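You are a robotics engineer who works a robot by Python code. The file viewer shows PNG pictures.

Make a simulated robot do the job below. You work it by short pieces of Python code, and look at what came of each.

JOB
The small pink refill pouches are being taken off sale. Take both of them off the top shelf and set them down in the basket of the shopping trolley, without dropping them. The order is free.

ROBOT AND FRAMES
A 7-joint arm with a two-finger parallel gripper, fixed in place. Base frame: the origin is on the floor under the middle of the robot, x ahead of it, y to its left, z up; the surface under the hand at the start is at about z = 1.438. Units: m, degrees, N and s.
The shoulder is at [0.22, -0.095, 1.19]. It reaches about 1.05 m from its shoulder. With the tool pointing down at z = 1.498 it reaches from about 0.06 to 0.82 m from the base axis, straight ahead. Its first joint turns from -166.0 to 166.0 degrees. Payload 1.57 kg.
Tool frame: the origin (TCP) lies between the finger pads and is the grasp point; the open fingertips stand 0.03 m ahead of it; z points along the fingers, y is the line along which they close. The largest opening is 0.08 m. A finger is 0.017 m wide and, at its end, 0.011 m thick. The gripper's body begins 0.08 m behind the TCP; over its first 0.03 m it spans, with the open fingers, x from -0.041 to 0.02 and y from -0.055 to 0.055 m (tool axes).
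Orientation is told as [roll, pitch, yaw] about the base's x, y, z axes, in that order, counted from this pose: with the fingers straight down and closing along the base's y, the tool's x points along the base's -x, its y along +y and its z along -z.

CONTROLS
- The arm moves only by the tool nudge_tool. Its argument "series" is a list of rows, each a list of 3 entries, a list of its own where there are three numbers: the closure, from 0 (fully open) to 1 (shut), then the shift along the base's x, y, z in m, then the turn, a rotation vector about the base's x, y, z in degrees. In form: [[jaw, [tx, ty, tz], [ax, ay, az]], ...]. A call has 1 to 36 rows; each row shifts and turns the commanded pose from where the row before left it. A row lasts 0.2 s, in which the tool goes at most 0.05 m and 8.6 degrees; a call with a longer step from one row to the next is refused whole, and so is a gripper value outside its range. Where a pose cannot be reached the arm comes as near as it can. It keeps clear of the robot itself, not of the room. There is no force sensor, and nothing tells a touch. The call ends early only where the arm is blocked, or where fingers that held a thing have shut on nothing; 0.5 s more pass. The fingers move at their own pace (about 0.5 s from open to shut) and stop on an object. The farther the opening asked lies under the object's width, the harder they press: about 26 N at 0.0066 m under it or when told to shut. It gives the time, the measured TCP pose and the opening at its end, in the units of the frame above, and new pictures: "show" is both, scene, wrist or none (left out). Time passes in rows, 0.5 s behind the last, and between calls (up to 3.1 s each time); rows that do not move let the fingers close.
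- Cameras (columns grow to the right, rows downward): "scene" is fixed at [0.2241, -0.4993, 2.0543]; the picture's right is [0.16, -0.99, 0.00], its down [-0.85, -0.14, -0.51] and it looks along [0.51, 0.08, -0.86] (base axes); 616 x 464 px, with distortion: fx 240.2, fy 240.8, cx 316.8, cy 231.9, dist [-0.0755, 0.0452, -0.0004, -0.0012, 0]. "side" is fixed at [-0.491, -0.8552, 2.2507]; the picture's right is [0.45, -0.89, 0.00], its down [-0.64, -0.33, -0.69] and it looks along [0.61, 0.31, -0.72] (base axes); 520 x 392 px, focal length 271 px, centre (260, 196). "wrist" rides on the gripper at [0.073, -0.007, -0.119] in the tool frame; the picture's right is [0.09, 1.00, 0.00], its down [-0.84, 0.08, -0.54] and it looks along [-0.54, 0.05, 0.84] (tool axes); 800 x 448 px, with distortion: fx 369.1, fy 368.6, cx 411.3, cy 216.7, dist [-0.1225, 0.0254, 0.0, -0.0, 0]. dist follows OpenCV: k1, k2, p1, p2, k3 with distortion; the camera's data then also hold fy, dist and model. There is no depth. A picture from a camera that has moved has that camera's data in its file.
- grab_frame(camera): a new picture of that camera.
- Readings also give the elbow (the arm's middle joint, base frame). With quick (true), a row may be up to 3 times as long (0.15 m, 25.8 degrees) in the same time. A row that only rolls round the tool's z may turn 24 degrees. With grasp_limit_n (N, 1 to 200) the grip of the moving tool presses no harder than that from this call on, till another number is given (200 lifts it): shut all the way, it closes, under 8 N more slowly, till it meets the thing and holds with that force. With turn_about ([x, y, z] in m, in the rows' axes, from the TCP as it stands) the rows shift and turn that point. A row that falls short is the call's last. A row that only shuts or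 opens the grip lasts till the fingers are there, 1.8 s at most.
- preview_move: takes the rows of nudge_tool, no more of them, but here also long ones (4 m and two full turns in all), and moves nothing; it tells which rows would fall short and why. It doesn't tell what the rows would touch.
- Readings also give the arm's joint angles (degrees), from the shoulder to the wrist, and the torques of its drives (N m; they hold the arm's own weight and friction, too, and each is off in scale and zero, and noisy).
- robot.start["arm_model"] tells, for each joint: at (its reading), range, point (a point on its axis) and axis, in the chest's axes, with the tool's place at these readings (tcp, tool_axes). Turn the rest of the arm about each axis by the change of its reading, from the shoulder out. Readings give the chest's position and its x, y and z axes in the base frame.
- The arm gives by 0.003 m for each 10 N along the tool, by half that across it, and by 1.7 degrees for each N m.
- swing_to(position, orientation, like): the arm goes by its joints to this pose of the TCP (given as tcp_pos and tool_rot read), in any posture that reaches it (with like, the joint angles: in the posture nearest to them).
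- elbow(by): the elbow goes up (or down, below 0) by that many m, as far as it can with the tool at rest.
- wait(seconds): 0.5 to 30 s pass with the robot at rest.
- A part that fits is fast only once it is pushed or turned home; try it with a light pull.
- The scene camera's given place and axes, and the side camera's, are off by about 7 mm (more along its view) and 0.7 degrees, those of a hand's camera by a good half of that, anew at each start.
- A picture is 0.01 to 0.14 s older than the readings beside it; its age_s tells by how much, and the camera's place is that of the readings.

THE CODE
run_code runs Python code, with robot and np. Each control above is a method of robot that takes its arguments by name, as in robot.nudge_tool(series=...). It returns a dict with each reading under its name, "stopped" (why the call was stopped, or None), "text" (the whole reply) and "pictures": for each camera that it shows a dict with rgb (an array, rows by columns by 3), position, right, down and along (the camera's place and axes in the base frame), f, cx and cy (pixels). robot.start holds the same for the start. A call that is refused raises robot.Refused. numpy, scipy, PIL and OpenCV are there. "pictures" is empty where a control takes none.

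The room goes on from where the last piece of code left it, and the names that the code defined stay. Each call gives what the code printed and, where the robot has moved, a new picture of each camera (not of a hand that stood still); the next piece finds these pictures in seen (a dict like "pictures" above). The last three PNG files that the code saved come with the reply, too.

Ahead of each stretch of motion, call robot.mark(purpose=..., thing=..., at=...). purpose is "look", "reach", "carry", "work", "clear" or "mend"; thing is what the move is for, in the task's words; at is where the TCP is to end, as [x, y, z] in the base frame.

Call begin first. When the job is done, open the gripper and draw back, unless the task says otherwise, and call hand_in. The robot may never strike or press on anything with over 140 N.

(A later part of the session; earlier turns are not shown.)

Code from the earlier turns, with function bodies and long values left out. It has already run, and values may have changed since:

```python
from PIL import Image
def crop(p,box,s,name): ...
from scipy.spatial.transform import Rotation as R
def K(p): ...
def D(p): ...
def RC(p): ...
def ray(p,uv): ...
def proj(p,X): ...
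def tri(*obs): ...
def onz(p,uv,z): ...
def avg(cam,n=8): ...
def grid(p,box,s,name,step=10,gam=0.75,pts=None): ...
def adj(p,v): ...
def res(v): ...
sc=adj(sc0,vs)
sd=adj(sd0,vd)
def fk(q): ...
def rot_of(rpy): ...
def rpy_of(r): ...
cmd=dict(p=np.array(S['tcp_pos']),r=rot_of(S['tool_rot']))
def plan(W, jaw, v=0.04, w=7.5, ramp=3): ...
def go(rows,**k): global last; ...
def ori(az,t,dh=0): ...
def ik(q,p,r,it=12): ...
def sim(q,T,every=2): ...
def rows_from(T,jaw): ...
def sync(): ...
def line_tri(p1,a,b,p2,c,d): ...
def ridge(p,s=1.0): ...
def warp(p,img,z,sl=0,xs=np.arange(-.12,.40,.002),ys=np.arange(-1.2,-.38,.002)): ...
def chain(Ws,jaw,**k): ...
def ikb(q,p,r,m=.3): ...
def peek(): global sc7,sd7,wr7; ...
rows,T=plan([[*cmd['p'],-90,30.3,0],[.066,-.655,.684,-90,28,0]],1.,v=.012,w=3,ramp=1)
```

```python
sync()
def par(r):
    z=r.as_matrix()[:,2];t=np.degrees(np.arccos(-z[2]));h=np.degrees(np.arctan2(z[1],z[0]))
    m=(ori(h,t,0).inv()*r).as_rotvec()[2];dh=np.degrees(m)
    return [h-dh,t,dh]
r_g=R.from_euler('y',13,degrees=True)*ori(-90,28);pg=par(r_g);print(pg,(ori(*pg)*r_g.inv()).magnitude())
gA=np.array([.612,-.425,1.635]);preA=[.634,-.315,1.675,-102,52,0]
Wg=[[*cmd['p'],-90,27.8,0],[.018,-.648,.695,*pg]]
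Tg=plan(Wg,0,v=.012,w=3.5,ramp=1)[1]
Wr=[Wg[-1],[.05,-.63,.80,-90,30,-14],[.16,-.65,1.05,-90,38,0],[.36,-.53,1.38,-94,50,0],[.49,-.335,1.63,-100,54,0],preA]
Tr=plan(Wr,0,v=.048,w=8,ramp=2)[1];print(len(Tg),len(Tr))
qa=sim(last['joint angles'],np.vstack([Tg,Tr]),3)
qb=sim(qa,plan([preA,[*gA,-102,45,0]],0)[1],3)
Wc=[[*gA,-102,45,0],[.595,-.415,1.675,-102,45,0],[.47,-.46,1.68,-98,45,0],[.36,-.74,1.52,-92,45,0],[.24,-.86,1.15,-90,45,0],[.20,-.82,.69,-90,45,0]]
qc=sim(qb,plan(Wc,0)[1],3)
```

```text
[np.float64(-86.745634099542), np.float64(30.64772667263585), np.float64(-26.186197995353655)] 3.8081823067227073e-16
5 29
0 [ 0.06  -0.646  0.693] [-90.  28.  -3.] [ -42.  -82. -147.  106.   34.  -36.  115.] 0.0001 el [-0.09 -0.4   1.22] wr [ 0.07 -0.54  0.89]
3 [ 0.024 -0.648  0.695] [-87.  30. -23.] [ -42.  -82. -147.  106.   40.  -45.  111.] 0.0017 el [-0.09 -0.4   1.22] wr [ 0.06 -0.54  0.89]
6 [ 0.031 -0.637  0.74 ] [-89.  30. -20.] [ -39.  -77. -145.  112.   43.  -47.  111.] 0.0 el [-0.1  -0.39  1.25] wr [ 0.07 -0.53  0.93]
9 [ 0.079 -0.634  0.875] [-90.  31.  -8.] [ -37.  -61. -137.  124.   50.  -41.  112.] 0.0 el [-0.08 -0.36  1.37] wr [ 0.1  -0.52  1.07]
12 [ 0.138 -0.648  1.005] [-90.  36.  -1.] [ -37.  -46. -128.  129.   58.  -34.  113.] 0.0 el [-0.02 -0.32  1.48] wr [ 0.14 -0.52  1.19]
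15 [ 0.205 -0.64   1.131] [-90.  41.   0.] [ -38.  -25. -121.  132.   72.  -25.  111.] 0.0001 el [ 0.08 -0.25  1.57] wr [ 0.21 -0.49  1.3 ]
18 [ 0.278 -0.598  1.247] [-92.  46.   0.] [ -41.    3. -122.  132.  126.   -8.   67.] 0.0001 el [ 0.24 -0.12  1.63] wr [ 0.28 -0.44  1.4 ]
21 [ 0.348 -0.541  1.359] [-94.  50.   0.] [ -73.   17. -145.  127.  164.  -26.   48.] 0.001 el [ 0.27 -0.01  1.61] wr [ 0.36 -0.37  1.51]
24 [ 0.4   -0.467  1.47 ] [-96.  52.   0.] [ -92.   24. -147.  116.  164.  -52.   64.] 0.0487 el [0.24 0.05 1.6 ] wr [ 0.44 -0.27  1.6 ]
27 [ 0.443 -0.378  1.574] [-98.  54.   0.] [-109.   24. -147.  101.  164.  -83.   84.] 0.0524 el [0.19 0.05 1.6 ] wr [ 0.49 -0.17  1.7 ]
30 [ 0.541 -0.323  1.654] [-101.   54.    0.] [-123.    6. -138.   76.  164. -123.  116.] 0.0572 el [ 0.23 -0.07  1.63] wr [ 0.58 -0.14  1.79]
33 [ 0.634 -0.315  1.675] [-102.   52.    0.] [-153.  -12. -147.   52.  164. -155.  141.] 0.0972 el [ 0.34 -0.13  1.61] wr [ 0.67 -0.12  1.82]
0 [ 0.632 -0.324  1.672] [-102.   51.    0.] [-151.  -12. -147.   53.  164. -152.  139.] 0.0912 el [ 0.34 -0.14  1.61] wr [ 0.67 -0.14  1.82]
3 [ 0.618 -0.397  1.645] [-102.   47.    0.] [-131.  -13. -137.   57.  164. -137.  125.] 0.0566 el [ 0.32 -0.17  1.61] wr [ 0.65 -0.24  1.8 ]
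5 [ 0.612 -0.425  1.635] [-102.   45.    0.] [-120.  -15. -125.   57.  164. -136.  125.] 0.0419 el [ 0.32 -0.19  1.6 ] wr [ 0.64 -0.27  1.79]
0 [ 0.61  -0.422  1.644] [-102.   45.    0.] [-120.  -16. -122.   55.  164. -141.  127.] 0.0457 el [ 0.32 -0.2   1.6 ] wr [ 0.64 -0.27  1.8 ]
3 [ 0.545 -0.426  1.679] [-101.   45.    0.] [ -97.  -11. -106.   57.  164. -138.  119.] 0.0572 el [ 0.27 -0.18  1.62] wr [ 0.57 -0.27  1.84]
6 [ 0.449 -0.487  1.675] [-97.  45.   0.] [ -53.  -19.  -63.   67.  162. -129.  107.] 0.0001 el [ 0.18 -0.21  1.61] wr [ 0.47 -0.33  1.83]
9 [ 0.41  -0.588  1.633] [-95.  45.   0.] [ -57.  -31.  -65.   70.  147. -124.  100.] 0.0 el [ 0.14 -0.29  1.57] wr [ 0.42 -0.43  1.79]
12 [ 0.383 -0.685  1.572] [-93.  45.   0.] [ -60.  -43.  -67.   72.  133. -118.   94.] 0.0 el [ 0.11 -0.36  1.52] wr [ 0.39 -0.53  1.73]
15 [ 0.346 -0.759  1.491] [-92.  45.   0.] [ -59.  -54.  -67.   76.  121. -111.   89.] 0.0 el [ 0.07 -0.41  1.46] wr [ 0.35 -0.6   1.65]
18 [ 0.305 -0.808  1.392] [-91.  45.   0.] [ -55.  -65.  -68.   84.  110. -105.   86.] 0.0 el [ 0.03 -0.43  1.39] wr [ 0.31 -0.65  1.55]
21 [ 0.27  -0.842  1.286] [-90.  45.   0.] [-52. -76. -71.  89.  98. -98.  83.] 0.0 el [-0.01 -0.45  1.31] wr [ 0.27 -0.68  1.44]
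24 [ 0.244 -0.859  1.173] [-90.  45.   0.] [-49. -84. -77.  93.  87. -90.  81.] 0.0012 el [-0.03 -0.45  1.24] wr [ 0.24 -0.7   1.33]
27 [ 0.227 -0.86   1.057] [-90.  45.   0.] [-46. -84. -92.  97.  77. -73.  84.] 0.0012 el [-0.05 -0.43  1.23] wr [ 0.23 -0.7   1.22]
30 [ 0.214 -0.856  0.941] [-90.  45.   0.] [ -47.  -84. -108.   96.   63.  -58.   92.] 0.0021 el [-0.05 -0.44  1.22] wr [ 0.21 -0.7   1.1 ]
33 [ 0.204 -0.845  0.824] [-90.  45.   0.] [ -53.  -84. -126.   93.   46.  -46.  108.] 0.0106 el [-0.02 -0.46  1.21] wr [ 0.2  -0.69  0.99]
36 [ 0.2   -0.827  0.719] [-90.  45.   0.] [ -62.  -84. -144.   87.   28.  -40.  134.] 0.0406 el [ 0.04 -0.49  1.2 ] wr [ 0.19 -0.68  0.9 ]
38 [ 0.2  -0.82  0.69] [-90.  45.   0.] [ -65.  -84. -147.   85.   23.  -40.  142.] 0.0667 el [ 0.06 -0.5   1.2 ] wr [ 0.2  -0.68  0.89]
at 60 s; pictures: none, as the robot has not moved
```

```python
off=np.zeros(3)
for seed in([15,5,0,55,-30,130,120],[15,5,0,55,-30,130,-140],[15,5,0,55,-30,130,-100],[15,5,0,55,-150,-130,100],[15,5,0,55,-150,-130,-100]):
    x,e=ikb(np.array(seed,float),np.array(preA[:3]),ori(*preA[3:]),2);print(x.round(0),e.round(1),fk(x)[2][3].round(2))
for seed in([95,70,0,90,-90,-30,-90],[95,70,0,90,90,30,90],[95,70,0,90,-90,30,-90],[95,70,0,90,90,-30,90]):
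    x,e=ikb(np.array(seed,float),np.array([.2,-.82,.69]),ori(-90,45),2);print(x.round(0),e.round(1),fk(x)[2][3].round(2))
```

```text
[  10.   20.    8.   33. -137.  162.  170.] [16.2 -2.2 34.1] [ 0.41 -0.12  1.58]
[  -9.   12.  -20.   53. -103.  137. -162.] [-0. -0. -0.] [ 0.35 -0.09  1.61]
[ -10.   12.  -22.   53. -102.  137. -162.] [-0. -0. -0.] [ 0.35 -0.09  1.61]
[ -39.   23.  -81.   53. -162. -121.   99.] [ 0. -0.  0.] [ 0.38 -0.02  1.59]
[  89.   12.  113.   94. -162. -162. -170.] [ -60.   129.3 -158.1] [ 0.26 -0.17  1.62]
[  69.   88.  -32.   85.   -6.  -42. -119.] [-0. -0.  0.] [ 0.36 -0.51  1.17]
[ 64.  91. -39.  85. 150.  44.  48.] [-0. -0.  0.] [ 0.39 -0.5   1.15]
[ 125.   98.   52.   78. -162.   40.  -97.] [ -4.4 -37.   13.5] [ 0.   -0.47  1.11]
[122.  93.  42.  85.  28. -42. 126.] [ 0. -0.  0.] [ 0.02 -0.48  1.14]
at 60 s; pictures: none, as the robot has not moved
```

```python
def flip(W): return [[*w[:3],w[3]+180,w[4],w[5]-180] for w in W]
midA=[.40,-.40,1.58,-98,52,0]
for name,F,seed in(('cam above',lambda W:W,[0,10,-10,55,-100,130,-160]),('cam below',flip,[10,10,0,55,-100,130,10])):
    print('==',name)
    w=F([preA])[0];x,e=ikb(np.array(seed,float),np.array(w[:3]),ori(*w[3:]),4);print(x.round(0),e.round(1))
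    print('back');sim(x,plan(F([preA,[.50,-.33,1.655,-101,53,0],midA,[.3,-.55,1.35,-94,48,0]]),0)[1],3)
    print('fwd');qb=sim(x,plan(F([preA,[*gA,-102,45,0]]),0)[1],5)
    qc=sim(qb,plan(F(Wc),0)[1],3)
```

```text
== cam above
[  -3.   12.  -13.   53. -107.  139. -162.] [-0. -0. -0.]
back
0 [ 0.624 -0.315  1.675] [-102.   52.    0.] [  -4.   10.  -13.   55. -107.  139. -161.] 0.0001 el [ 0.33 -0.1   1.61] wr [ 0.66 -0.14  1.81]
3 [ 0.539 -0.323  1.665] [-101.   53.    0.] [  -4.   -4.  -11.   73. -106.  134. -154.] 0.0 el [ 0.23 -0.1   1.63] wr [ 0.57 -0.15  1.8 ]
6 [ 0.441 -0.361  1.622] [-100.   53.    0.] [  -6.  -19.  -16.   92. -101.  123. -146.] 0.0 el [ 0.12 -0.12  1.61] wr [ 0.47 -0.18  1.76]
9 [ 0.378 -0.424  1.549] [-97.  52.   0.] [  -9.  -30.  -26.  107.  -98.  109. -138.] 0.0 el [ 0.04 -0.14  1.59] wr [ 0.4  -0.25  1.69]
12 [ 0.33  -0.483  1.463] [-95.  50.   0.] [ -12.  -38.  -37.  119. -100.   97. -130.] 0.0 el [-0.01 -0.17  1.55] wr [ 0.35 -0.31  1.61]
15 [ 0.304 -0.536  1.375] [-94.  48.   0.] [ -17.  -43.  -51.  127. -105.   87. -123.] 0.0 el [-0.04 -0.2   1.53] wr [ 0.32 -0.37  1.52]
17 [ 0.3  -0.55  1.35] [-94.  48.   0.] [ -18.  -43.  -55.  128. -107.   84. -121.] 0.0002 el [-0.04 -0.22  1.52] wr [ 0.31 -0.38  1.5 ]
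fwd
0 [ 0.632 -0.324  1.672] [-102.   51.    0.] [  -2.   11.  -13.   53. -104.  137. -161.] 0.0002 el [ 0.34 -0.1   1.61] wr [ 0.67 -0.15  1.81]
5 [ 0.612 -0.425  1.635] [-102.   45.    0.] [  13.   11.  -12.   57.  -83.  120. -155.] 0.0001 el [ 0.33 -0.13  1.61] wr [ 0.64 -0.27  1.79]
0 [ 0.61  -0.422  1.644] [-102.   45.    0.] [  13.   11.  -12.   55.  -84.  122. -158.] 0.0 el [ 0.34 -0.13  1.61] wr [ 0.64 -0.27  1.8 ]
3 [ 0.545 -0.426  1.679] [-101.   45.    0.] [  14.    5.  -14.   57.  -85.  123. -164.] 0.0 el [ 0.29 -0.12  1.62] wr [ 0.57 -0.27  1.84]
6 [ 0.449 -0.487  1.675] [-97.  45.   0.] [  21.   -4.  -20.   67.  -71.  106. -166.] 0.0 el [ 0.22 -0.11  1.63] wr [ 0.47 -0.33  1.83]
9 [ 0.41  -0.588  1.633] [-95.  45.   0.] [  28.    0.  -31.   70.  -51.   86. -170.] 0.0 el [ 0.24 -0.13  1.62] wr [ 0.42 -0.43  1.79]
12 [ 0.383 -0.685  1.572] [-93.  45.   0.] [  42.    8.  -32.   72.  -32.   70. -172.] 0.0197 el [ 0.28 -0.17  1.62] wr [ 0.39 -0.53  1.73]
15 [ 0.346 -0.759  1.491] [-92.  45.   0.] [  67.   13.  -11.   76.  -26.   55. -172.] 0.0182 el [ 0.27 -0.22  1.6 ] wr [ 0.35 -0.6   1.65]
18 [ 0.305 -0.808  1.392] [-91.  45.   0.] [  82.   18.    1.   84.  -23.   40. -172.] 0.0024 el [ 0.25 -0.27  1.59] wr [ 0.31 -0.65  1.55]
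21 [ 0.27  -0.842  1.286] [-90.  45.   0.] [  86.   25.    2.   89.  -19.   25. -171.] 0.0 el [ 0.23 -0.32  1.57] wr [ 0.27 -0.68  1.44]
24 [ 0.244 -0.859  1.173] [-90.  45.   0.] [  88.   33.    1.   93.  -16.   10. -167.] 0.0 el [ 0.23 -0.37  1.53] wr [ 0.24 -0.7   1.33]
27 [ 0.227 -0.86   1.057] [-90.  45.   0.] [  87.   43.   -3.   97.  -13.   -5. -162.] 0.0 el [ 0.23 -0.42  1.48] wr [ 0.23 -0.7   1.22]
30 [ 0.214 -0.856  0.941] [-90.  45.   0.] [  86.   54.   -6.   96.   -8.  -18. -160.] 0.0 el [ 0.24 -0.47  1.41] wr [ 0.21 -0.7   1.1 ]
33 [ 0.204 -0.845  0.824] [-90.  45.   0.] [  86.   67.   -7.   93.   -3.  -28. -158.] 0.0 el [ 0.24 -0.51  1.33] wr [ 0.2  -0.69  0.98]
36 [ 0.2   -0.827  0.719] [-90.  45.   0.] [  86.   79.   -8.   87.    2.  -35. -157.] 0.0 el [ 0.24 -0.53  1.24] wr [ 0.2  -0.67  0.88]
38 [ 0.2  -0.82  0.69] [-90.  45.   0.] [  86.   82.   -8.   85.    3.  -37. -157.] 0.0001 el [ 0.24 -0.53  1.21] wr [ 0.2  -0.66  0.85]
== cam below
[   4.   11.   -3.   53. -111.  142.   17.] [-0. -0. -0.]
back
0 [ 0.624 -0.315  1.675] [  78.   52. -180.] [   4.   10.   -3.   55. -111.  141.   18.] 0.0002 el [ 0.33 -0.11  1.61] wr [ 0.66 -0.14  1.81]
3 [ 0.539 -0.323  1.665] [  79.   53. -180.] [   6.   -4.   -2.   73. -104.  132.   27.] 0.0 el [ 0.23 -0.1   1.63] wr [ 0.57 -0.15  1.8 ]
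6 [ 0.441 -0.361  1.622] [  80.   53. -180.] [  5. -18.  -9.  92. -95. 118.  35.] 0.0 el [ 0.12 -0.09  1.62] wr [ 0.47 -0.18  1.76]
9 [ 0.378 -0.424  1.549] [  83.   52. -180.] [  2. -27. -21. 107. -90. 101.  43.] 0.0 el [ 0.05 -0.1   1.59] wr [ 0.4  -0.25  1.69]
12 [ 0.33  -0.483  1.463] [  85.   50. -180.] [ -1. -33. -33. 119. -91.  87.  51.] 0.0 el [ 0.01 -0.12  1.57] wr [ 0.35 -0.31  1.61]
15 [ 0.304 -0.536  1.375] [  86.   48. -180.] [ -6. -34. -49. 127. -95.  73.  59.] 0.0 el [-0.   -0.15  1.56] wr [ 0.32 -0.37  1.52]
17 [ 0.3  -0.55  1.35] [  86.   48. -180.] [ -8. -34. -54. 128. -96.  69.  63.] 0.0002 el [ 0.   -0.16  1.56] wr [ 0.31 -0.38  1.5 ]
fwd
0 [ 0.632 -0.324  1.672] [  78.   51. -180.] [   5.   11.   -2.   53. -109.  140.   18.] 0.0 el [ 0.34 -0.11  1.61] wr [ 0.67 -0.15  1.81]
5 [ 0.612 -0.425  1.635] [  78.   45. -180.] [ 21.  10.  -1.  57. -87. 122.  25.] 0.0001 el [ 0.33 -0.14  1.61] wr [ 0.64 -0.27  1.79]
0 [ 0.61  -0.422  1.644] [  78.   45. -180.] [ 21.  11.  -2.  55. -88. 124.  22.] 0.0 el [ 0.33 -0.14  1.61] wr [ 0.64 -0.27  1.8 ]
3 [ 0.545 -0.426  1.679] [  79.   45. -180.] [ 23.   5.  -3.  57. -86. 124.  16.] 0.0 el [ 0.29 -0.13  1.62] wr [ 0.57 -0.27  1.84]
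6 [ 0.449 -0.487  1.675] [  83.   45. -180.] [ 31.  -4. -11.  67. -69. 105.  14.] 0.0 el [ 0.23 -0.11  1.63] wr [ 0.47 -0.33  1.83]
9 [ 0.41  -0.588  1.633] [  85.   45. -180.] [ 38.   0. -21.  70. -51.  86.  10.] 0.0 el [ 0.24 -0.13  1.62] wr [ 0.42 -0.43  1.79]
12 [ 0.383 -0.685  1.572] [  87.   45. -180.] [ 46.   8. -26.  72. -33.  70.   5.] 0.0 el [ 0.27 -0.18  1.62] wr [ 0.39 -0.53  1.73]
15 [ 0.346 -0.759  1.491] [  88.   45. -180.] [ 55.  14. -27.  76. -19.  55.   0.] 0.0 el [ 0.29 -0.22  1.6 ] wr [ 0.35 -0.6   1.65]
18 [ 0.305 -0.808  1.392] [  89.   45. -180.] [ 63.  19. -24.  84.  -7.  39.  -4.] 0.0 el [ 0.29 -0.26  1.59] wr [ 0.31 -0.65  1.55]
21 [ 0.27  -0.842  1.286] [  90.   45. -180.] [ 73.  26. -17.  89.   4.  25.  -9.] 0.0 el [ 0.28 -0.31  1.56] wr [ 0.27 -0.68  1.44]
24 [ 0.244 -0.859  1.173] [  90.   45. -180.] [ 82.  34.  -8.  94.  12.  10. -13.] 0.0 el [ 0.25 -0.37  1.53] wr [ 0.24 -0.7   1.33]
27 [ 0.227 -0.86   1.057] [  90.   45. -180.] [ 90.  43.   1.  97.  15.  -5. -13.] 0.0 el [ 0.22 -0.42  1.48] wr [ 0.23 -0.7   1.22]
30 [ 0.214 -0.856  0.941] [  90.   45. -180.] [ 95.  54.   6.  96.  15. -18. -10.] 0.0 el [ 0.19 -0.47  1.41] wr [ 0.21 -0.7   1.1 ]
33 [ 0.204 -0.845  0.824] [  90.   45. -180.] [ 98.  67.   9.  93.  14. -28.  -8.] 0.0 el [ 0.17 -0.51  1.33] wr [ 0.2  -0.69  0.98]
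36 [ 0.2   -0.827  0.719] [  90.   45. -180.] [ 99.  79.  10.  87.  12. -35.  -6.] 0.0 el [ 0.16 -0.52  1.24] wr [ 0.2  -0.67  0.88]
38 [ 0.2  -0.82  0.69] [  90.   45. -180.] [ 99.  82.  10.  85.  12. -36.  -6.] 0.0001 el [ 0.15 -0.53  1.21] wr [ 0.2  -0.66  0.85]
at 60 s; pictures: none, as the robot has not moved
```

```python
for s1 in([.14,-.62,1.02,-90,36,0],[.18,-.60,1.15,-90,42,0],[.2,-.56,1.25,-90,45,0]):
    Wr=[Wg[-1],[.05,-.63,.80,-90,30,-14],s1]
    qs=np.array(last['joint angles'])
    for w in np.vstack([Tg,plan(Wr,0,v=.048,w=8,ramp=2)[1]]): qs,_=ik(qs,w[:3],ori(*w[3:]))
    for e1 in([.40,-.38,1.60,82,52,-180],[.44,-.34,1.66,80,52,-180]):
        qe,e=ikb(np.array([25,-15,5,95,-90,110,30.]),np.array(e1[:3]),ori(*e1[3:]),4)
        print(s1,e1,qs.round(0),qe.round(0))
        a=np.array(s1[:3]);b=np.array(e1[:3]);dd=(b-a)/np.linalg.norm(b-a)
        for f in np.linspace(0,1,7):
            x,M,pp=fk(qs+(qe-qs)*f);print('  ',x.round(2),round(np.linalg.norm(np.cross(x-a,dd)),2),'z',M[:,2].round(2),'el',pp[3].round(2),'wr',pp[5].round(2))
```

```text
[0.14, -0.62, 1.02, -90, 36, 0] [0.4, -0.38, 1.6, 82, 52, -180] [ -33.  -42. -125.  134.   57.  -33.  115.] [ 22. -23.  -3.  99. -82. 103.  36.]
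   [ 0.14 -0.62  1.02] 0.0 z [-0.   -0.59 -0.81] el [-0.02 -0.29  1.5 ] wr [ 0.14 -0.49  1.2 ]
   [ 0.26 -0.67  1.18] 0.12 z [ 0.41 -0.71 -0.58] el [-0.02 -0.25  1.52] wr [ 0.17 -0.51  1.31]
   [ 0.35 -0.63  1.32] 0.15 z [ 0.66 -0.58 -0.48] el [-0.01 -0.2   1.54] wr [ 0.2  -0.5   1.43]
   [ 0.39 -0.56  1.41] 0.13 z [ 0.67 -0.45 -0.59] el [ 0.   -0.15  1.57] wr [ 0.24 -0.46  1.54]
   [ 0.4  -0.49  1.47] 0.09 z [ 0.48 -0.47 -0.74] el [ 0.03 -0.11  1.58] wr [ 0.3  -0.39  1.63]
   [ 0.4  -0.44  1.53] 0.04 z [ 0.17 -0.63 -0.76] el [ 0.06 -0.07  1.6 ] wr [ 0.36 -0.3   1.7 ]
   [ 0.4  -0.38  1.6 ] 0.0 z [-0.11 -0.78 -0.62] el [ 0.1  -0.05  1.61] wr [ 0.42 -0.2   1.74]
[0.14, -0.62, 1.02, -90, 36, 0] [0.44, -0.34, 1.66, 80, 52, -180] [ -33.  -42. -125.  134.   57.  -33.  115.] [ 27. -16.   7.  85. -89. 119.  27.]
   [ 0.14 -0.62  1.02] 0.0 z [-0.   -0.59 -0.81] el [-0.02 -0.29  1.5 ] wr [ 0.14 -0.49  1.2 ]
   [ 0.26 -0.68  1.21] 0.14 z [ 0.42 -0.72 -0.55] el [-0.02 -0.24  1.53] wr [ 0.16 -0.52  1.33]
   [ 0.35 -0.64  1.37] 0.17 z [ 0.67 -0.58 -0.46] el [-0.   -0.19  1.56] wr [ 0.2  -0.51  1.47]
   [ 0.4  -0.56  1.46] 0.14 z [ 0.65 -0.47 -0.6 ] el [ 0.03 -0.14  1.58] wr [ 0.26 -0.45  1.6 ]
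   [ 0.42 -0.49  1.53] 0.1 z [ 0.41 -0.53 -0.75] el [ 0.06 -0.1   1.6 ] wr [ 0.33 -0.37  1.7 ]
   [ 0.42 -0.42  1.6 ] 0.05 z [ 0.1  -0.67 -0.74] el [ 0.1  -0.07  1.61] wr [ 0.4  -0.27  1.76]
   [ 0.44 -0.34  1.66] 0.0 z [-0.14 -0.78 -0.62] el [ 0.15 -0.05  1.62] wr [ 0.47 -0.17  1.8 ]
[0.18, -0.6, 1.15, -90, 42, 0] [0.4, -0.38, 1.6, 82, 52, -180] [ -24.  -19. -113.  137.   63.  -18.  115.] [ 22. -23.  -3.  99. -82. 103.  36.]
   [ 0.18 -0.6   1.15] 0.0 z [-0.   -0.67 -0.74] el [ 0.09 -0.19  1.59] wr [ 0.18 -0.45  1.32]
   [ 0.31 -0.61  1.24] 0.11 z [ 0.4  -0.66 -0.64] el [ 0.09 -0.18  1.6 ] wr [ 0.23 -0.47  1.38]
   [ 0.41 -0.57  1.31] 0.15 z [ 0.6  -0.48 -0.65] el [ 0.08 -0.16  1.6 ] wr [ 0.27 -0.46  1.46]
   [ 0.44 -0.51  1.37] 0.15 z [ 0.56 -0.35 -0.75] el [ 0.08 -0.13  1.6 ] wr [ 0.32 -0.43  1.54]
   [ 0.44 -0.47  1.42] 0.12 z [ 0.36 -0.4  -0.85] el [ 0.08 -0.11  1.61] wr [ 0.36 -0.38  1.61]
   [ 0.42 -0.43  1.5 ] 0.06 z [ 0.11 -0.58 -0.8 ] el [ 0.09 -0.08  1.61] wr [ 0.4  -0.3   1.68]
   [ 0.4  -0.38  1.6 ] 0.0 z [-0.11 -0.78 -0.62] el [ 0.1  -0.05  1.61] wr [ 0.42 -0.2   1.74]
[0.18, -0.6, 1.15, -90, 42, 0] [0.44, -0.34, 1.66, 80, 52, -180] [ -24.  -19. -113.  137.   63.  -18.  115.] [ 27. -16.   7.  85. -89. 119.  27.]
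   [ 0.18 -0.6   1.15] 0.0 z [-0.   -0.67 -0.74] el [ 0.09 -0.19  1.59] wr [ 0.18 -0.45  1.32]
   [ 0.33 -0.62  1.26] 0.12 z [ 0.42 -0.66 -0.62] el [ 0.09 -0.17  1.6 ] wr [ 0.23 -0.47  1.4 ]
   [ 0.42 -0.57  1.35] 0.16 z [ 0.6  -0.47 -0.64] el [ 0.1  -0.15  1.61] wr [ 0.29 -0.47  1.49]
   [ 0.46 -0.51  1.41] 0.15 z [ 0.52 -0.36 -0.77] el [ 0.11 -0.13  1.61] wr [ 0.35 -0.43  1.59]
   [ 0.46 -0.46  1.48] 0.11 z [ 0.29 -0.44 -0.85] el [ 0.12 -0.1   1.62] wr [ 0.4  -0.36  1.67]
   [ 0.45 -0.41  1.57] 0.06 z [ 0.04 -0.62 -0.78] el [ 0.13 -0.08  1.62] wr [ 0.44 -0.27  1.74]
   [ 0.44 -0.34  1.66] 0.0 z [-0.14 -0.78 -0.62] el [ 0.15 -0.05  1.62] wr [ 0.47 -0.17  1.8 ]
[0.2, -0.56, 1.25, -90, 45, 0] [0.4, -0.38, 1.6, 82, 52, -180] [ -11.   20. -117.  137.   74.   29.   94.] [ 22. -23.  -3.  99. -82. 103.  36.]
   [ 0.2  -0.56  1.25] 0.0 z [ 0.   -0.71 -0.71] el [ 0.36 -0.1   1.6 ] wr [ 0.2  -0.4   1.41]
   [ 0.32 -0.55  1.22] 0.12 z [ 0.3  -0.45 -0.84] el [ 0.31 -0.13  1.62] wr [ 0.25 -0.45  1.41]
   [ 0.4  -0.5   1.23] 0.19 z [ 0.37 -0.16 -0.91] el [ 0.27 -0.14  1.62] wr [ 0.32 -0.47  1.43]
   [ 0.43 -0.46  1.27] 0.2 z [ 0.25 -0.02 -0.97] el [ 0.23 -0.13  1.63] wr [ 0.38 -0.46  1.48]
   [ 0.44 -0.44  1.34] 0.16 z [ 0.07 -0.14 -0.99] el [ 0.18 -0.11  1.62] wr [ 0.42 -0.41  1.56]
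   [ 0.43 -0.43  1.45] 0.09 z [-0.06 -0.45 -0.89] el [ 0.14 -0.09  1.62] wr [ 0.44 -0.33  1.65]
   [ 0.4  -0.38  1.6 ] 0.0 z [-0.11 -0.78 -0.62] el [ 0.1  -0.05  1.61] wr [ 0.42 -0.2   1.74]
[0.2, -0.56, 1.25, -90, 45, 0] [0.44, -0.34, 1.66, 80, 52, -180] [ -11.   20. -117.  137.   74.   29.   94.] [ 27. -16.   7.  85. -89. 119.  27.]
   [ 0.2  -0.56  1.25] 0.0 z [ 0.   -0.71 -0.71] el [ 0.36 -0.1   1.6 ] wr [ 0.2  -0.4   1.41]
   [ 0.34 -0.56  1.23] 0.13 z [ 0.31 -0.45 -0.84] el [ 0.32 -0.13  1.61] wr [ 0.27 -0.46  1.42]
   [ 0.43 -0.51  1.24] 0.2 z [ 0.36 -0.14 -0.92] el [ 0.29 -0.14  1.62] wr [ 0.35 -0.48  1.45]
   [ 0.47 -0.47  1.3 ] 0.21 z [ 0.2  -0.01 -0.98] el [ 0.25 -0.13  1.62] wr [ 0.42 -0.47  1.52]
   [ 0.47 -0.44  1.39] 0.17 z [-0.   -0.16 -0.99] el [ 0.22 -0.12  1.63] wr [ 0.47 -0.41  1.61]
   [ 0.47 -0.41  1.51] 0.1 z [-0.11 -0.48 -0.87] el [ 0.18 -0.09  1.62] wr [ 0.49 -0.3   1.71]
   [ 0.44 -0.34  1.66] 0.0 z [-0.14 -0.78 -0.62] el [ 0.15 -0.05  1.62] wr [ 0.47 -0.17  1.8 ]
at 60 s; pictures: none, as the robot has not moved
```

```python
s1=[.14,-.62,1.02,-90,36,0]
robot.mark(purpose='clear',thing='left small pink refill pouch',at=s1[:3])
TT=np.vstack([Tg,plan([Wg[-1],[.04,-.63,.80,-90,30,-16],s1],0,v=.045,w=8,ramp=3)[1]])
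go(rows_from(TT,0),show='both')
```

```text
time_s: 64.0
tcp_pos: [0.1413, -0.6192, 1.0202]
tool_rot: [0.3, 35.7, 89.9]
width: 0.08
joint angles: [-29.0, -47.0, -118.6, 133.7, 64.5, -38.9, 108.1]
joint torques: [-0.16, 19.67, 7.01, -3.88, -0.14, 0.0, -0.01]
elbow: [-0.0508, -0.2869, 1.4709]
joints allow a turn about the tool's z of: [70.0, -310.0]
chest position: [0.2214, -0.0016, 1.1891]
chest axes: [[1.0, 0.0, -0.0004], [0.0, 1.0, 0.0014], [0.0004, -0.0014, 1.0]]
cmd [ 0.14 -0.62  1.02] [ 0. 36. 90.]
at 64 s; pictures: scene, wrist, side
```

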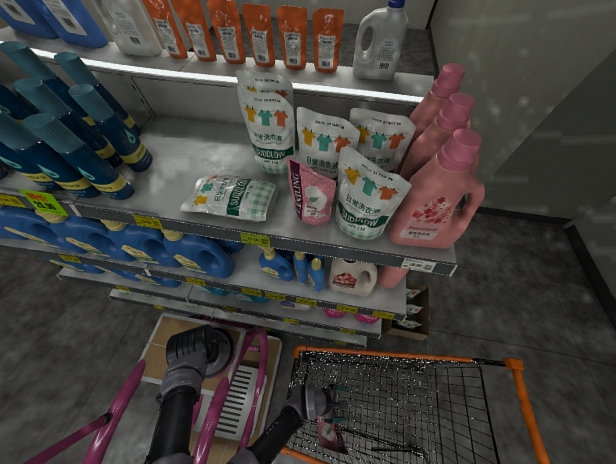

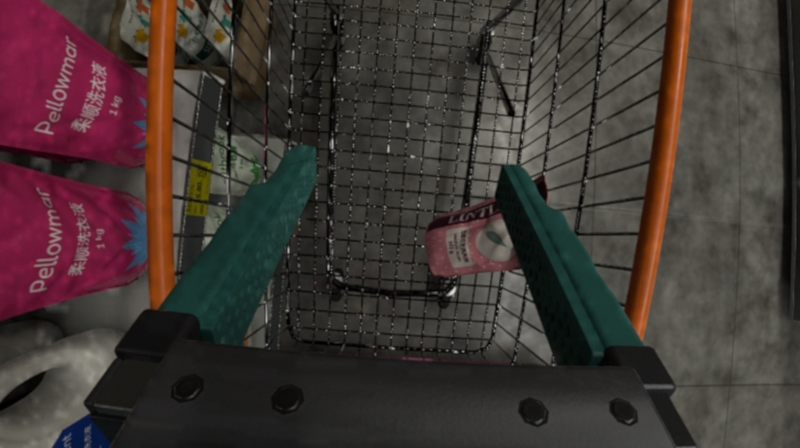

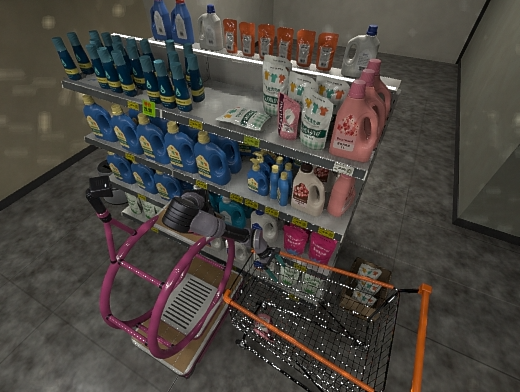

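```python
wr8=last['pictures']['wrist']
qs=np.array(last['joint angles']);e1=[.40,-.37,1.62,82,52,-180]
qe,e=ikb(np.array([28,-15,8,95,-90,110,30.]),np.array(e1[:3]),ori(*e1[3:]),4)
path=[fk(qs+(qe-qs)*f) for f in np.linspace(0,1,15)]
a=path[0][0];dd=(path[-1][0]-a);dd/=np.linalg.norm(dd)
mx=max(p[0][0] for p in path);dev=max(np.linalg.norm(np.cross(p[0]-a,dd)) for p in path);print(qe.round(0),mx,dev,min(p[0][2] for p in path))
assert mx<.44 and dev<.19
robot.mark(purpose='reach',thing='right small pink refill pouch',at=gA.tolist())
last=robot.swing_to(position=e1[:3],orientation=rpy_of(ori(*e1[3:])).round(2).tolist(),like=qe.round(1).tolist());print(last['text'])
sync()
assert np.abs(np.array(last['joint angles'])-qe).max()<35 and not last['stopped']
preA=[.632,-.305,1.668,78,51,-180]
rows,T=plan([[*cmd['p'],82,52,-180],[.51,-.315,1.66,80,52,-180],preA],(0,.1),v=.04,ramp=2)
tx=robot.preview_move(series=rows)['text'];print(tx)
if tx.startswith('every'):
    go(rows,show='wrist');wr9=last['pictures']['wrist']
    grid(wr9,(0,0,800,448),2,'a.png',step=50,pts=proj(wr9,[[.633,-.366,1.6765],[.606,-.486,1.649],gA]))
```

```text
[ 26. -23.   0.  96. -82. 105.  32.] 0.40048990656990885 0.16482029543121948 1.020786392628383
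time_s: 68.4
tcp_pos: [0.4004, -0.3698, 1.6193]
tool_rot: [0.2, -52.1, -97.8]
width: 0.08
joint angles: [27.1, -22.7, 0.7, 95.6, -81.2, 104.7, 32.3]
joint torques: [-0.56, -0.94, 0.17, -8.9, -0.63, -0.51, 0.07]
elbow: [0.1035, -0.0346, 1.6049]
chest position: [0.2204, -0.0007, 1.1899]
chest axes: [[1.0, 0.0, -0.0006], [0.0, 1.0, 0.0006], [0.0006, -0.0006, 1.0]]
every row is in reach
time_s: 71.3
tcp_pos: [0.6322, -0.304, 1.669]
tool_rot: [-0.6, -51.0, -101.9]
width: 0.0732
joint angles: [21.5, 11.1, 23.2, 54.2, -125.1, 152.1, 12.1]
joint torques: [0.18, -14.96, 0.79, -7.55, -0.46, -0.56, 0.05]
elbow: [0.3389, -0.1244, 1.6082]
joints allow a turn about the tool's z of: [160.0, -190.0]
chest position: [0.2207, -0.0008, 1.1898]
chest axes: [[1.0, 0.0, -0.0009], [0.0, 1.0, 0.0007], [0.0009, -0.0007, 1.0]]
cmd [ 0.632 -0.305  1.668] [   0.  -51. -102.]
at 71 s; pictures: scene, wrist, side, a.png
```

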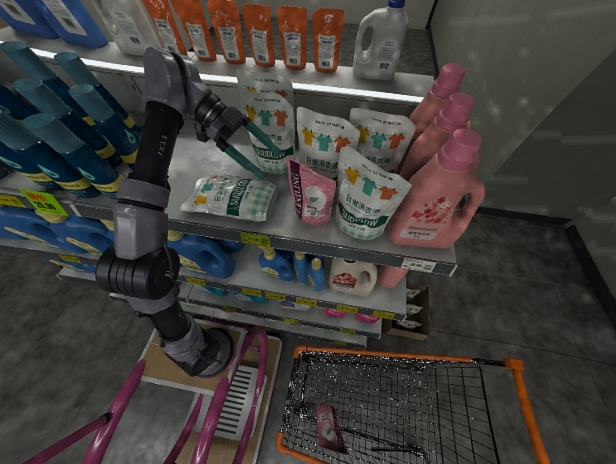

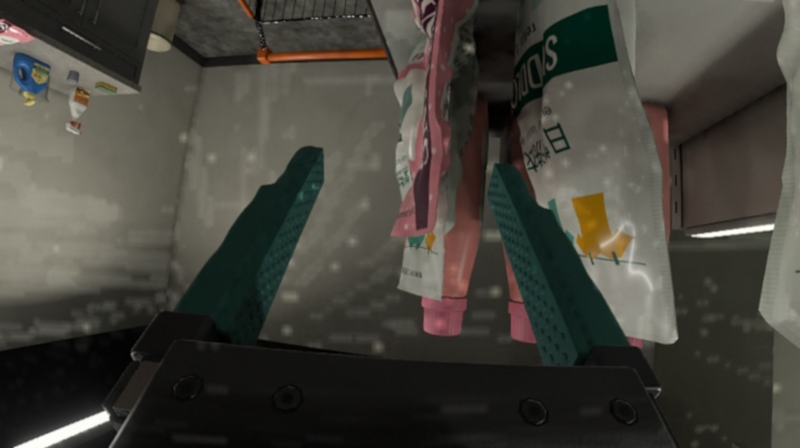

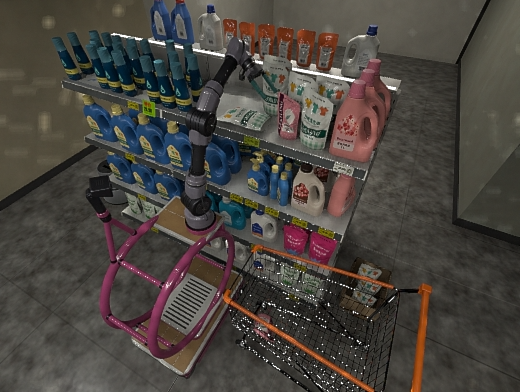

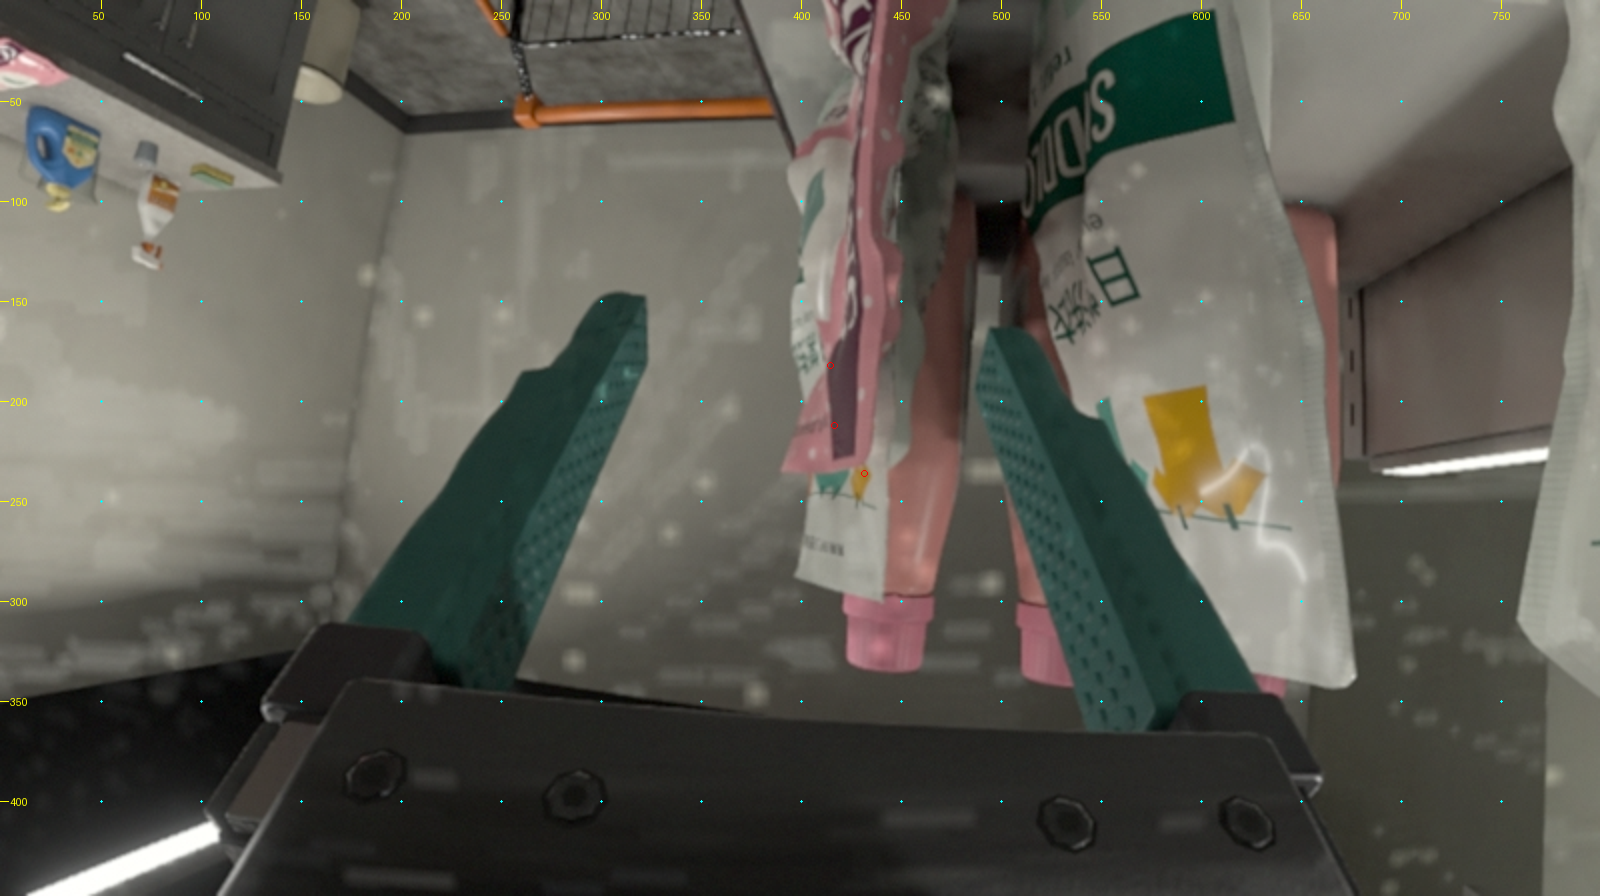

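```python
uA=np.array([np.cos(np.radians(-102)),np.sin(np.radians(-102)),0]);nA=np.array([-uA[1],uA[0],0])
def rep(k,X): print(k,X,'u,n',((X[0]-gA)@uA).round(4),((X[0]-gA)@nA).round(4))
rep('near top',tri((wr9,(433,232)),(sc,(286.5,157)),(sd,(278,90.5))))
rep('far top',tri((wr9,(390,234)),(sc,(335.5,181)),(sd,(300,104))))
rep('far top b',tri((wr9,(390,234)),(sc,(326,178))))
rep('leaf',tri((wr9,(406,100)),(sc,(313,199))))
rep('band top',tri((wr9,(416,229)),(sc,(299.3,164))))
rep('W1 corner',tri((wr9,(440,299)),(sc,(341,147))))
rep('W2 corner',tri((wr9,(676,341)),(sc,(298,107))))
def onu(uv,uu):
    o,d=ray(wr9,uv);return ((o+d*(uu-(o-gA)@uA)/(d@uA)).round(4),)
for uv in[(405,190),(398,160),(394,90),(410,180),(449,150),(441,180)]: rep(uv,onu(uv,0))
for uv in[(437,200),(440,170),(440,100)]: rep(uv,onu(uv,-.06))
grid(wr9,(360,0,520,260),5,'a.png',step=20)
```

```text
near top (array([ 0.6342, -0.3654,  1.6749]), [0.001, 0.0015, 0.0012]) u,n -0.0629 0.0093
far top (array([ 0.5839, -0.4906,  1.6672]), [0.0026, 0.0054, 0.0064]) u,n 0.07 -0.0138
far top b (array([ 0.5887, -0.4649,  1.6713]), [0.0007, 0.0007]) u,n 0.0439 -0.0145
leaf (array([ 0.602 , -0.4316,  1.5715]), [0.0035, 0.0035]) u,n 0.0085 -0.0084
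band top (array([ 0.6201, -0.3992,  1.6713]), [0.0012, 0.0012]) u,n -0.0269 0.0026
W1 corner (array([ 0.6318, -0.4884,  1.7229]), [0.0007, 0.0007]) u,n 0.0579 0.0325
W2 corner (array([ 0.763 , -0.369 ,  1.7214]), [0.0011, 0.0011]) u,n -0.0862 0.1361
(405, 190) (array([ 0.6055, -0.4236,  1.6411]),) u,n -0.0 -0.0066
(398, 160) (array([ 0.5989, -0.4222,  1.6195]),) u,n -0.0 -0.0134
(394, 90) (array([ 0.5916, -0.4207,  1.566 ]),) u,n 0.0 -0.0208
(410, 180) (array([ 0.6085, -0.4243,  1.6335]),) u,n 0.0 -0.0036
(449, 150) (array([ 0.6346, -0.4298,  1.6086]),) u,n -0.0 0.0231
(441, 180) (array([ 0.6303, -0.4289,  1.6315]),) u,n 0.0 0.0187
(437, 200) (array([ 0.6343, -0.3684,  1.656 ]),) u,n -0.06 0.01
(440, 170) (array([ 0.6348, -0.3685,  1.639 ]),) u,n -0.06 0.0106
(440, 100) (array([ 0.6322, -0.368 ,  1.5976]),) u,n -0.06 0.0079
at 71 s; pictures: a.png
```

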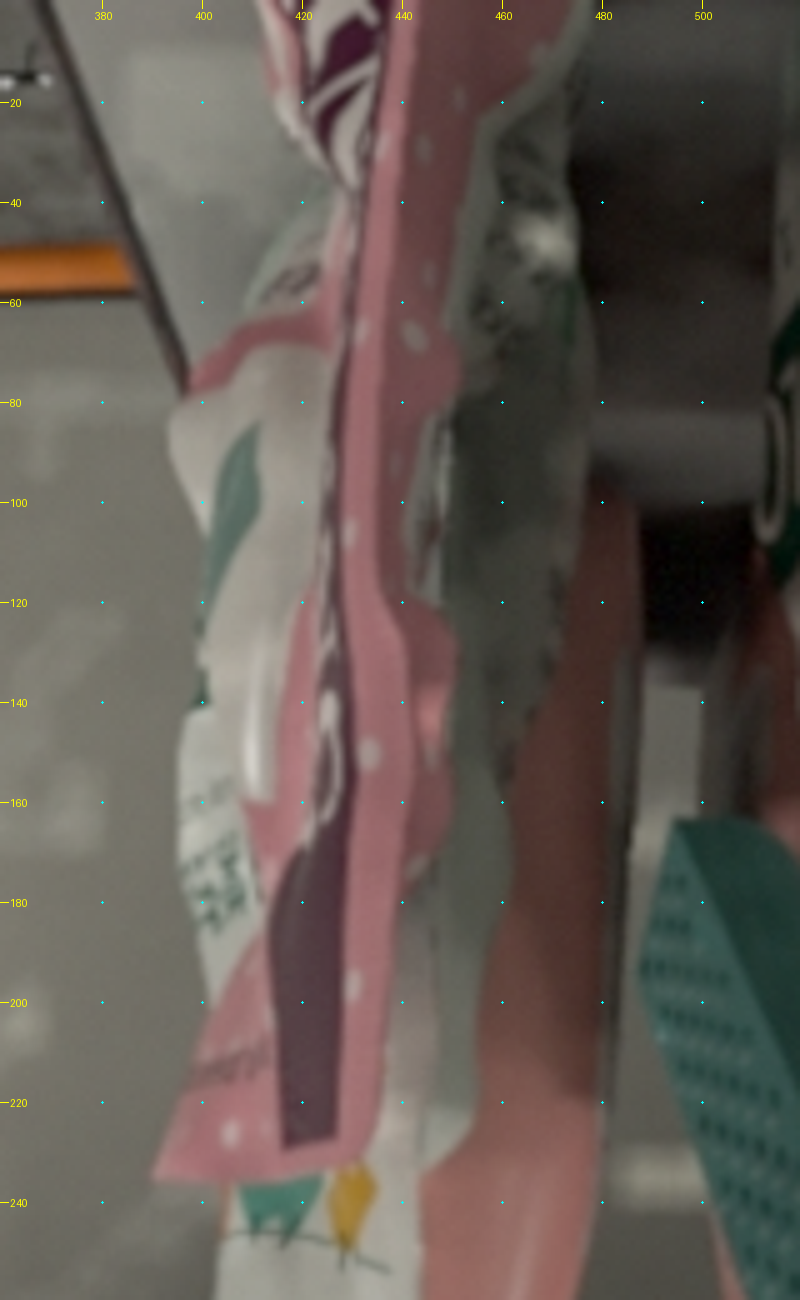

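```python
sync();gA2=gA-.003*uA+.005*nA;gA2[2]=1.632
robot.mark(purpose='reach',thing='right small pink refill pouch',at=gA2.tolist())
rows,T=plan([[*cmd['p'],78,51,-180],[.630,-.36,1.654,76,49,-180],[*gA2,74,47,-180]],(.1,.28),v=.028,ramp=2)
go(rows,show='wrist');wr10=last['pictures']['wrist']
```

```text
time_s: 73.7
tcp_pos: [0.6152, -0.4236, 1.6314]
tool_rot: [0.4, -47.0, -106.1]
width: 0.0581
joint angles: [40.0, 12.3, 26.4, 57.4, -102.3, 130.9, 26.3]
joint torques: [-0.25, -16.14, 0.7, -8.58, -0.59, -0.35, 0.08]
elbow: [0.3304, -0.1632, 1.6088]
joints allow a turn about the tool's z of: [150.0, -190.0]
chest position: [0.2208, -0.0011, 1.1898]
chest axes: [[1.0, -0.0001, -0.0009], [0.0001, 1.0, 0.0009], [0.0009, -0.0009, 1.0]]
cmd [ 0.6175 -0.4231  1.632 ] [   0.  -47. -106.]
at 74 s; pictures: scene, wrist, side
```

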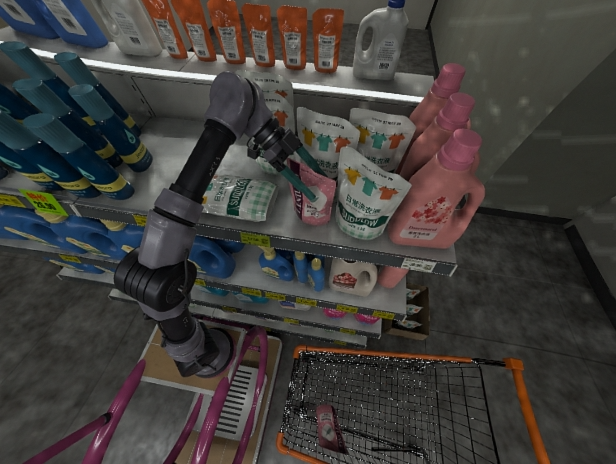

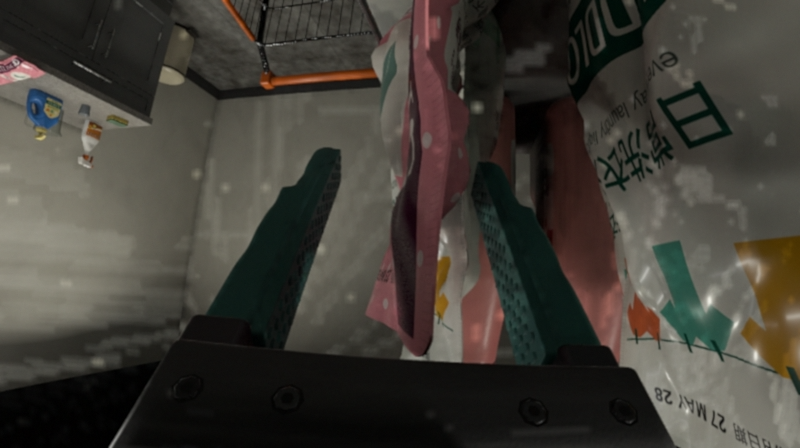

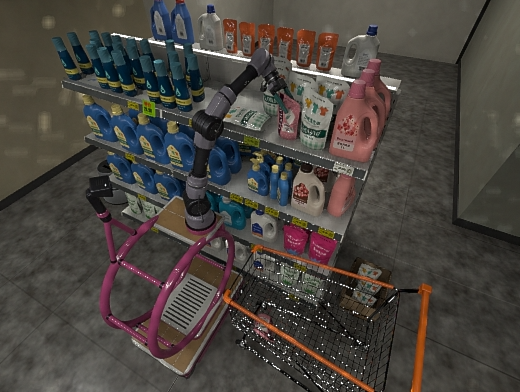

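```python
sync()
go([[.55,(nA*.003).tolist(),[0,0,0]],[1.,[0,0,0],[0,0,0]]],show='wrist');wr11=last['pictures']['wrist'];zgA=last['tcp_pos'][2]
Image.fromarray(wr11['rgb']).save('a.png')
if .001<last['width']<.03:
    sync();robot.mark(purpose='carry',thing='right small pink refill pouch',at=[.20,-.82,.685])
    rows,T=plan([[*cmd['p'],74,47,-180],[.611,-.413,1.662,74,47,-180],[.585,-.402,1.687,74,47,-180]],1.,v=.022,ramp=2)
    go(rows,show='both')
```

```text
time_s: 74.7
tcp_pos: [0.6188, -0.4243, 1.6319]
tool_rot: [0.1, -46.8, -106.0]
width: 0.0019
joint angles: [39.3, 13.0, 26.0, 56.3, -103.1, 131.8, 25.4]
joint torques: [-0.24, -16.23, 0.69, -8.67, -0.68, -0.49, 0.04]
elbow: [0.3333, -0.1676, 1.6062]
joints allow a turn about the tool's z of: [150.0, -190.0]
chest position: [0.2207, -0.0011, 1.1898]
chest axes: [[1.0, 0.0, -0.0009], [0.0, 1.0, 0.0009], [0.0009, -0.0009, 1.0]]
cmd [ 0.6181 -0.4242  1.6314] [   0.4  -47.  -106.1]
time_s: 77.2
tcp_pos: [0.5883, -0.4019, 1.6874]
tool_rot: [0.1, -46.8, -106.1]
width: 0.0019
joint angles: [32.2, 12.3, 18.6, 46.7, -112.2, 143.4, 9.3]
joint torques: [-0.13, -17.98, 0.67, -9.17, -1.12, -1.12, -0.01]
elbow: [0.3384, -0.1529, 1.6077]
joints allow a turn about the tool's z of: [170.0, -180.0]
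chest position: [0.2208, -0.0012, 1.1898]
chest axes: [[1.0, 0.0, -0.001], [0.0, 1.0, 0.001], [0.001, -0.001, 1.0]]
cmd [ 0.585 -0.402  1.687] [  -0.  -47. -106.]
at 77 s; pictures: scene, wrist, side, a.png
```

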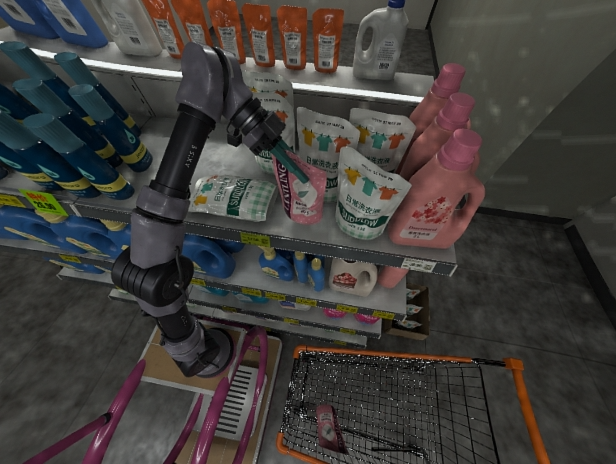

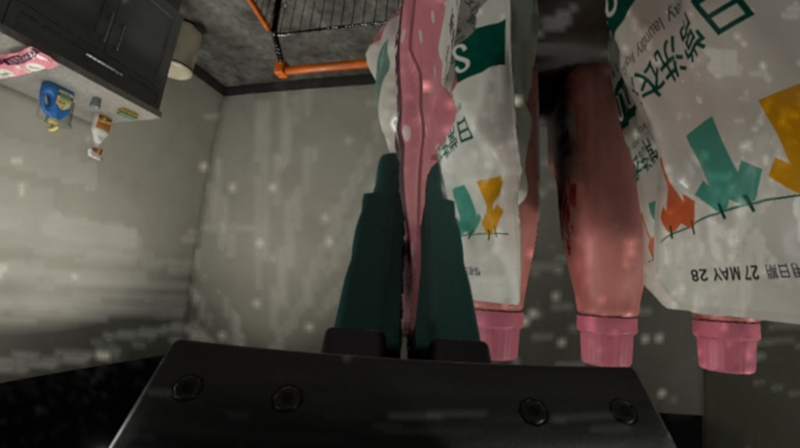

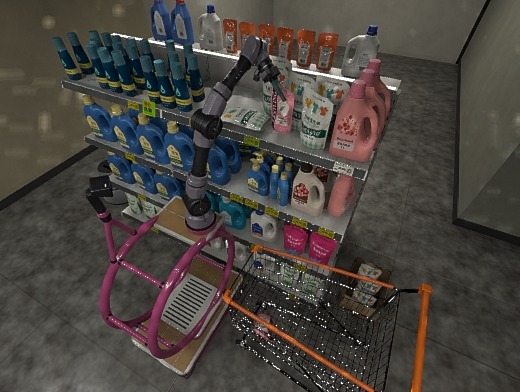

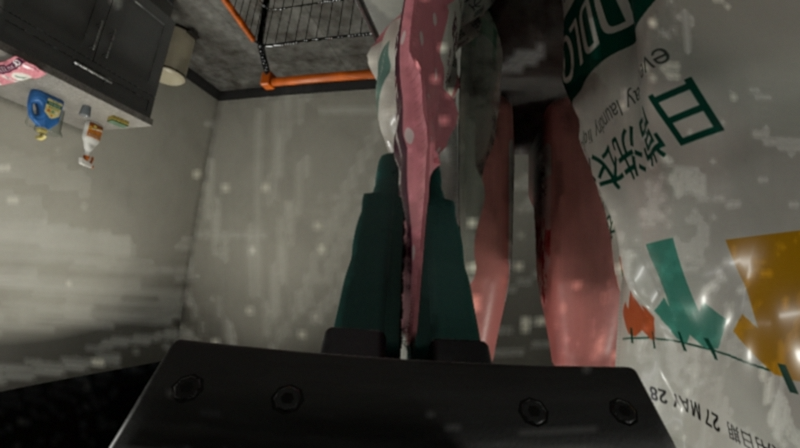

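```python
sync()
Wc=[[*cmd['p'],74,47,-180],[.455,-.48,1.68,78,47,-180],[.35,-.75,1.52,85,47,-180],[.15,-.87,1.13,90,47,-180],[.09,-.85,.85,90,47,-180],[.085,-.85,.725,90,47,-180]]
rows,T=plan(Wc,1.,v=.042,w=7,ramp=4);print(len(rows))
qf=sim(last['joint angles'],T,3)
tx=robot.preview_move(series=rows)['text'];print(tx)
assert qf[1]>40 and len(rows)<=36 and tx.startswith('every')
robot.mark(purpose='carry',thing='right small pink refill pouch',at=[.085,-.85,.685])
go(rows,show='both');peek()
```

```text
37
0 [ 0.581 -0.405  1.687] [  74.   47. -180.] [  34.   11.   19.   48. -110.  141.   11.] 0.0 el [ 0.33 -0.15  1.61] wr [ 0.63 -0.25  1.84]
3 [ 0.513 -0.436  1.685] [  76.   47. -180.] [ 48.   2.  21.  60. -90. 124.  18.] 0.0 el [ 0.27 -0.13  1.62] wr [ 0.55 -0.28  1.84]
6 [ 0.43  -0.523  1.669] [  79.   47. -180.] [ 58.  -2.  10.  68. -66. 100.  16.] 0.0 el [ 0.24 -0.11  1.63] wr [ 0.46 -0.36  1.82]
9 [ 0.395 -0.63   1.618] [  82.   47. -180.] [ 65.   3.   3.  70. -51.  81.  15.] 0.0 el [ 0.25 -0.15  1.62] wr [ 0.42 -0.47  1.77]
12 [ 0.364 -0.727  1.547] [  84.   47. -180.] [ 71.  10.   0.  72. -39.  65.  13.] 0.0 el [ 0.26 -0.21  1.61] wr [ 0.38 -0.56  1.7 ]
15 [ 0.31  -0.788  1.454] [  86.   47. -180.] [ 79.  15.  -0.  80. -28.  47.  10.] 0.0 el [ 0.25 -0.24  1.6 ] wr [ 0.32 -0.62  1.61]
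18 [ 0.251 -0.83   1.353] [  88.   47. -180.] [ 88.  21.   2.  87. -19.  30.   6.] 0.0 el [ 0.23 -0.29  1.58] wr [ 0.26 -0.67  1.51]
21 [ 0.195 -0.858  1.246] [  89.   47. -180.] [ 97.  29.   7.  91. -12.  16.   1.] 0.0 el [ 0.19 -0.34  1.55] wr [ 0.2  -0.69  1.4 ]
24 [ 0.15  -0.87   1.131] [  90.   47. -180.] [104.  38.  10.  94. -10.   2.   0.] 0.0 el [ 0.16 -0.39  1.51] wr [ 0.15 -0.71  1.28]
27 [ 0.117 -0.862  1.012] [  90.   47. -180.] [107.  48.  10.  96.  -9. -12.   2.] 0.0 el [ 0.12 -0.43  1.45] wr [ 0.12 -0.7   1.17]
30 [ 0.094 -0.851  0.89 ] [  90.   47. -180.] [109.  61.  10.  93.  -8. -23.   3.] 0.0 el [ 0.1  -0.47  1.37] wr [ 0.09 -0.69  1.04]
33 [ 0.086 -0.85   0.775] [  90.   47. -180.] [109.  74.   9.  85.  -7. -29.   3.] 0.0 el [ 0.09 -0.5   1.27] wr [ 0.09 -0.69  0.93]
36 [ 0.085 -0.85   0.725] [  90.   47. -180.] [109.  80.   9.  80.  -7. -30.   3.] 0.0001 el [ 0.08 -0.51  1.22] wr [ 0.08 -0.69  0.88]
Traceback (most recent call last):
  File "code36", line 6, in <module>
    tx=robot.preview_move(series=rows)['text'];print(tx)
       ~~~~~~~~~~~~~~~~~~^^^^^^^^^^^^^
Refused: the rows must be a list of 1 to 36 entries
at 77 s; pictures: none, as the robot has not moved
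```

```python
rows,T=plan(Wc,1.,v=.044,w=7,ramp=4);print(len(rows))
tx=robot.preview_move(series=rows)['text'];print(tx)
assert tx.startswith('every')
robot.mark(purpose='carry',thing='right small pink refill pouch',at=[.085,-.85,.685])
go(rows,show='both');peek()
```

```text
36
every row is in reach
time_s: 85.6
tcp_pos: [0.0816, -0.8484, 0.7257]
tool_rot: [0.1, -47.1, -90.2]
width: 0.0019
joint angles: [108.7, 79.9, 8.0, 80.8, -8.1, -30.7, 4.8]
joint torques: [-0.29, -36.09, 2.27, -6.52, 0.11, -1.19, 0.02]
elbow: [0.0873, -0.5083, 1.2273]
joints allow a turn about the tool's z of: [290.0, -290.0]
chest position: [0.221, -0.0018, 1.1907]
chest axes: [[1.0, 0.0, -0.0005], [0.0, 1.0, 0.0023], [0.0005, -0.0023, 1.0]]
cmd [ 0.085 -0.85   0.725] [ -0. -47. -90.]
at 87 s; pictures: scene, wrist, side, a.png, b.png
```

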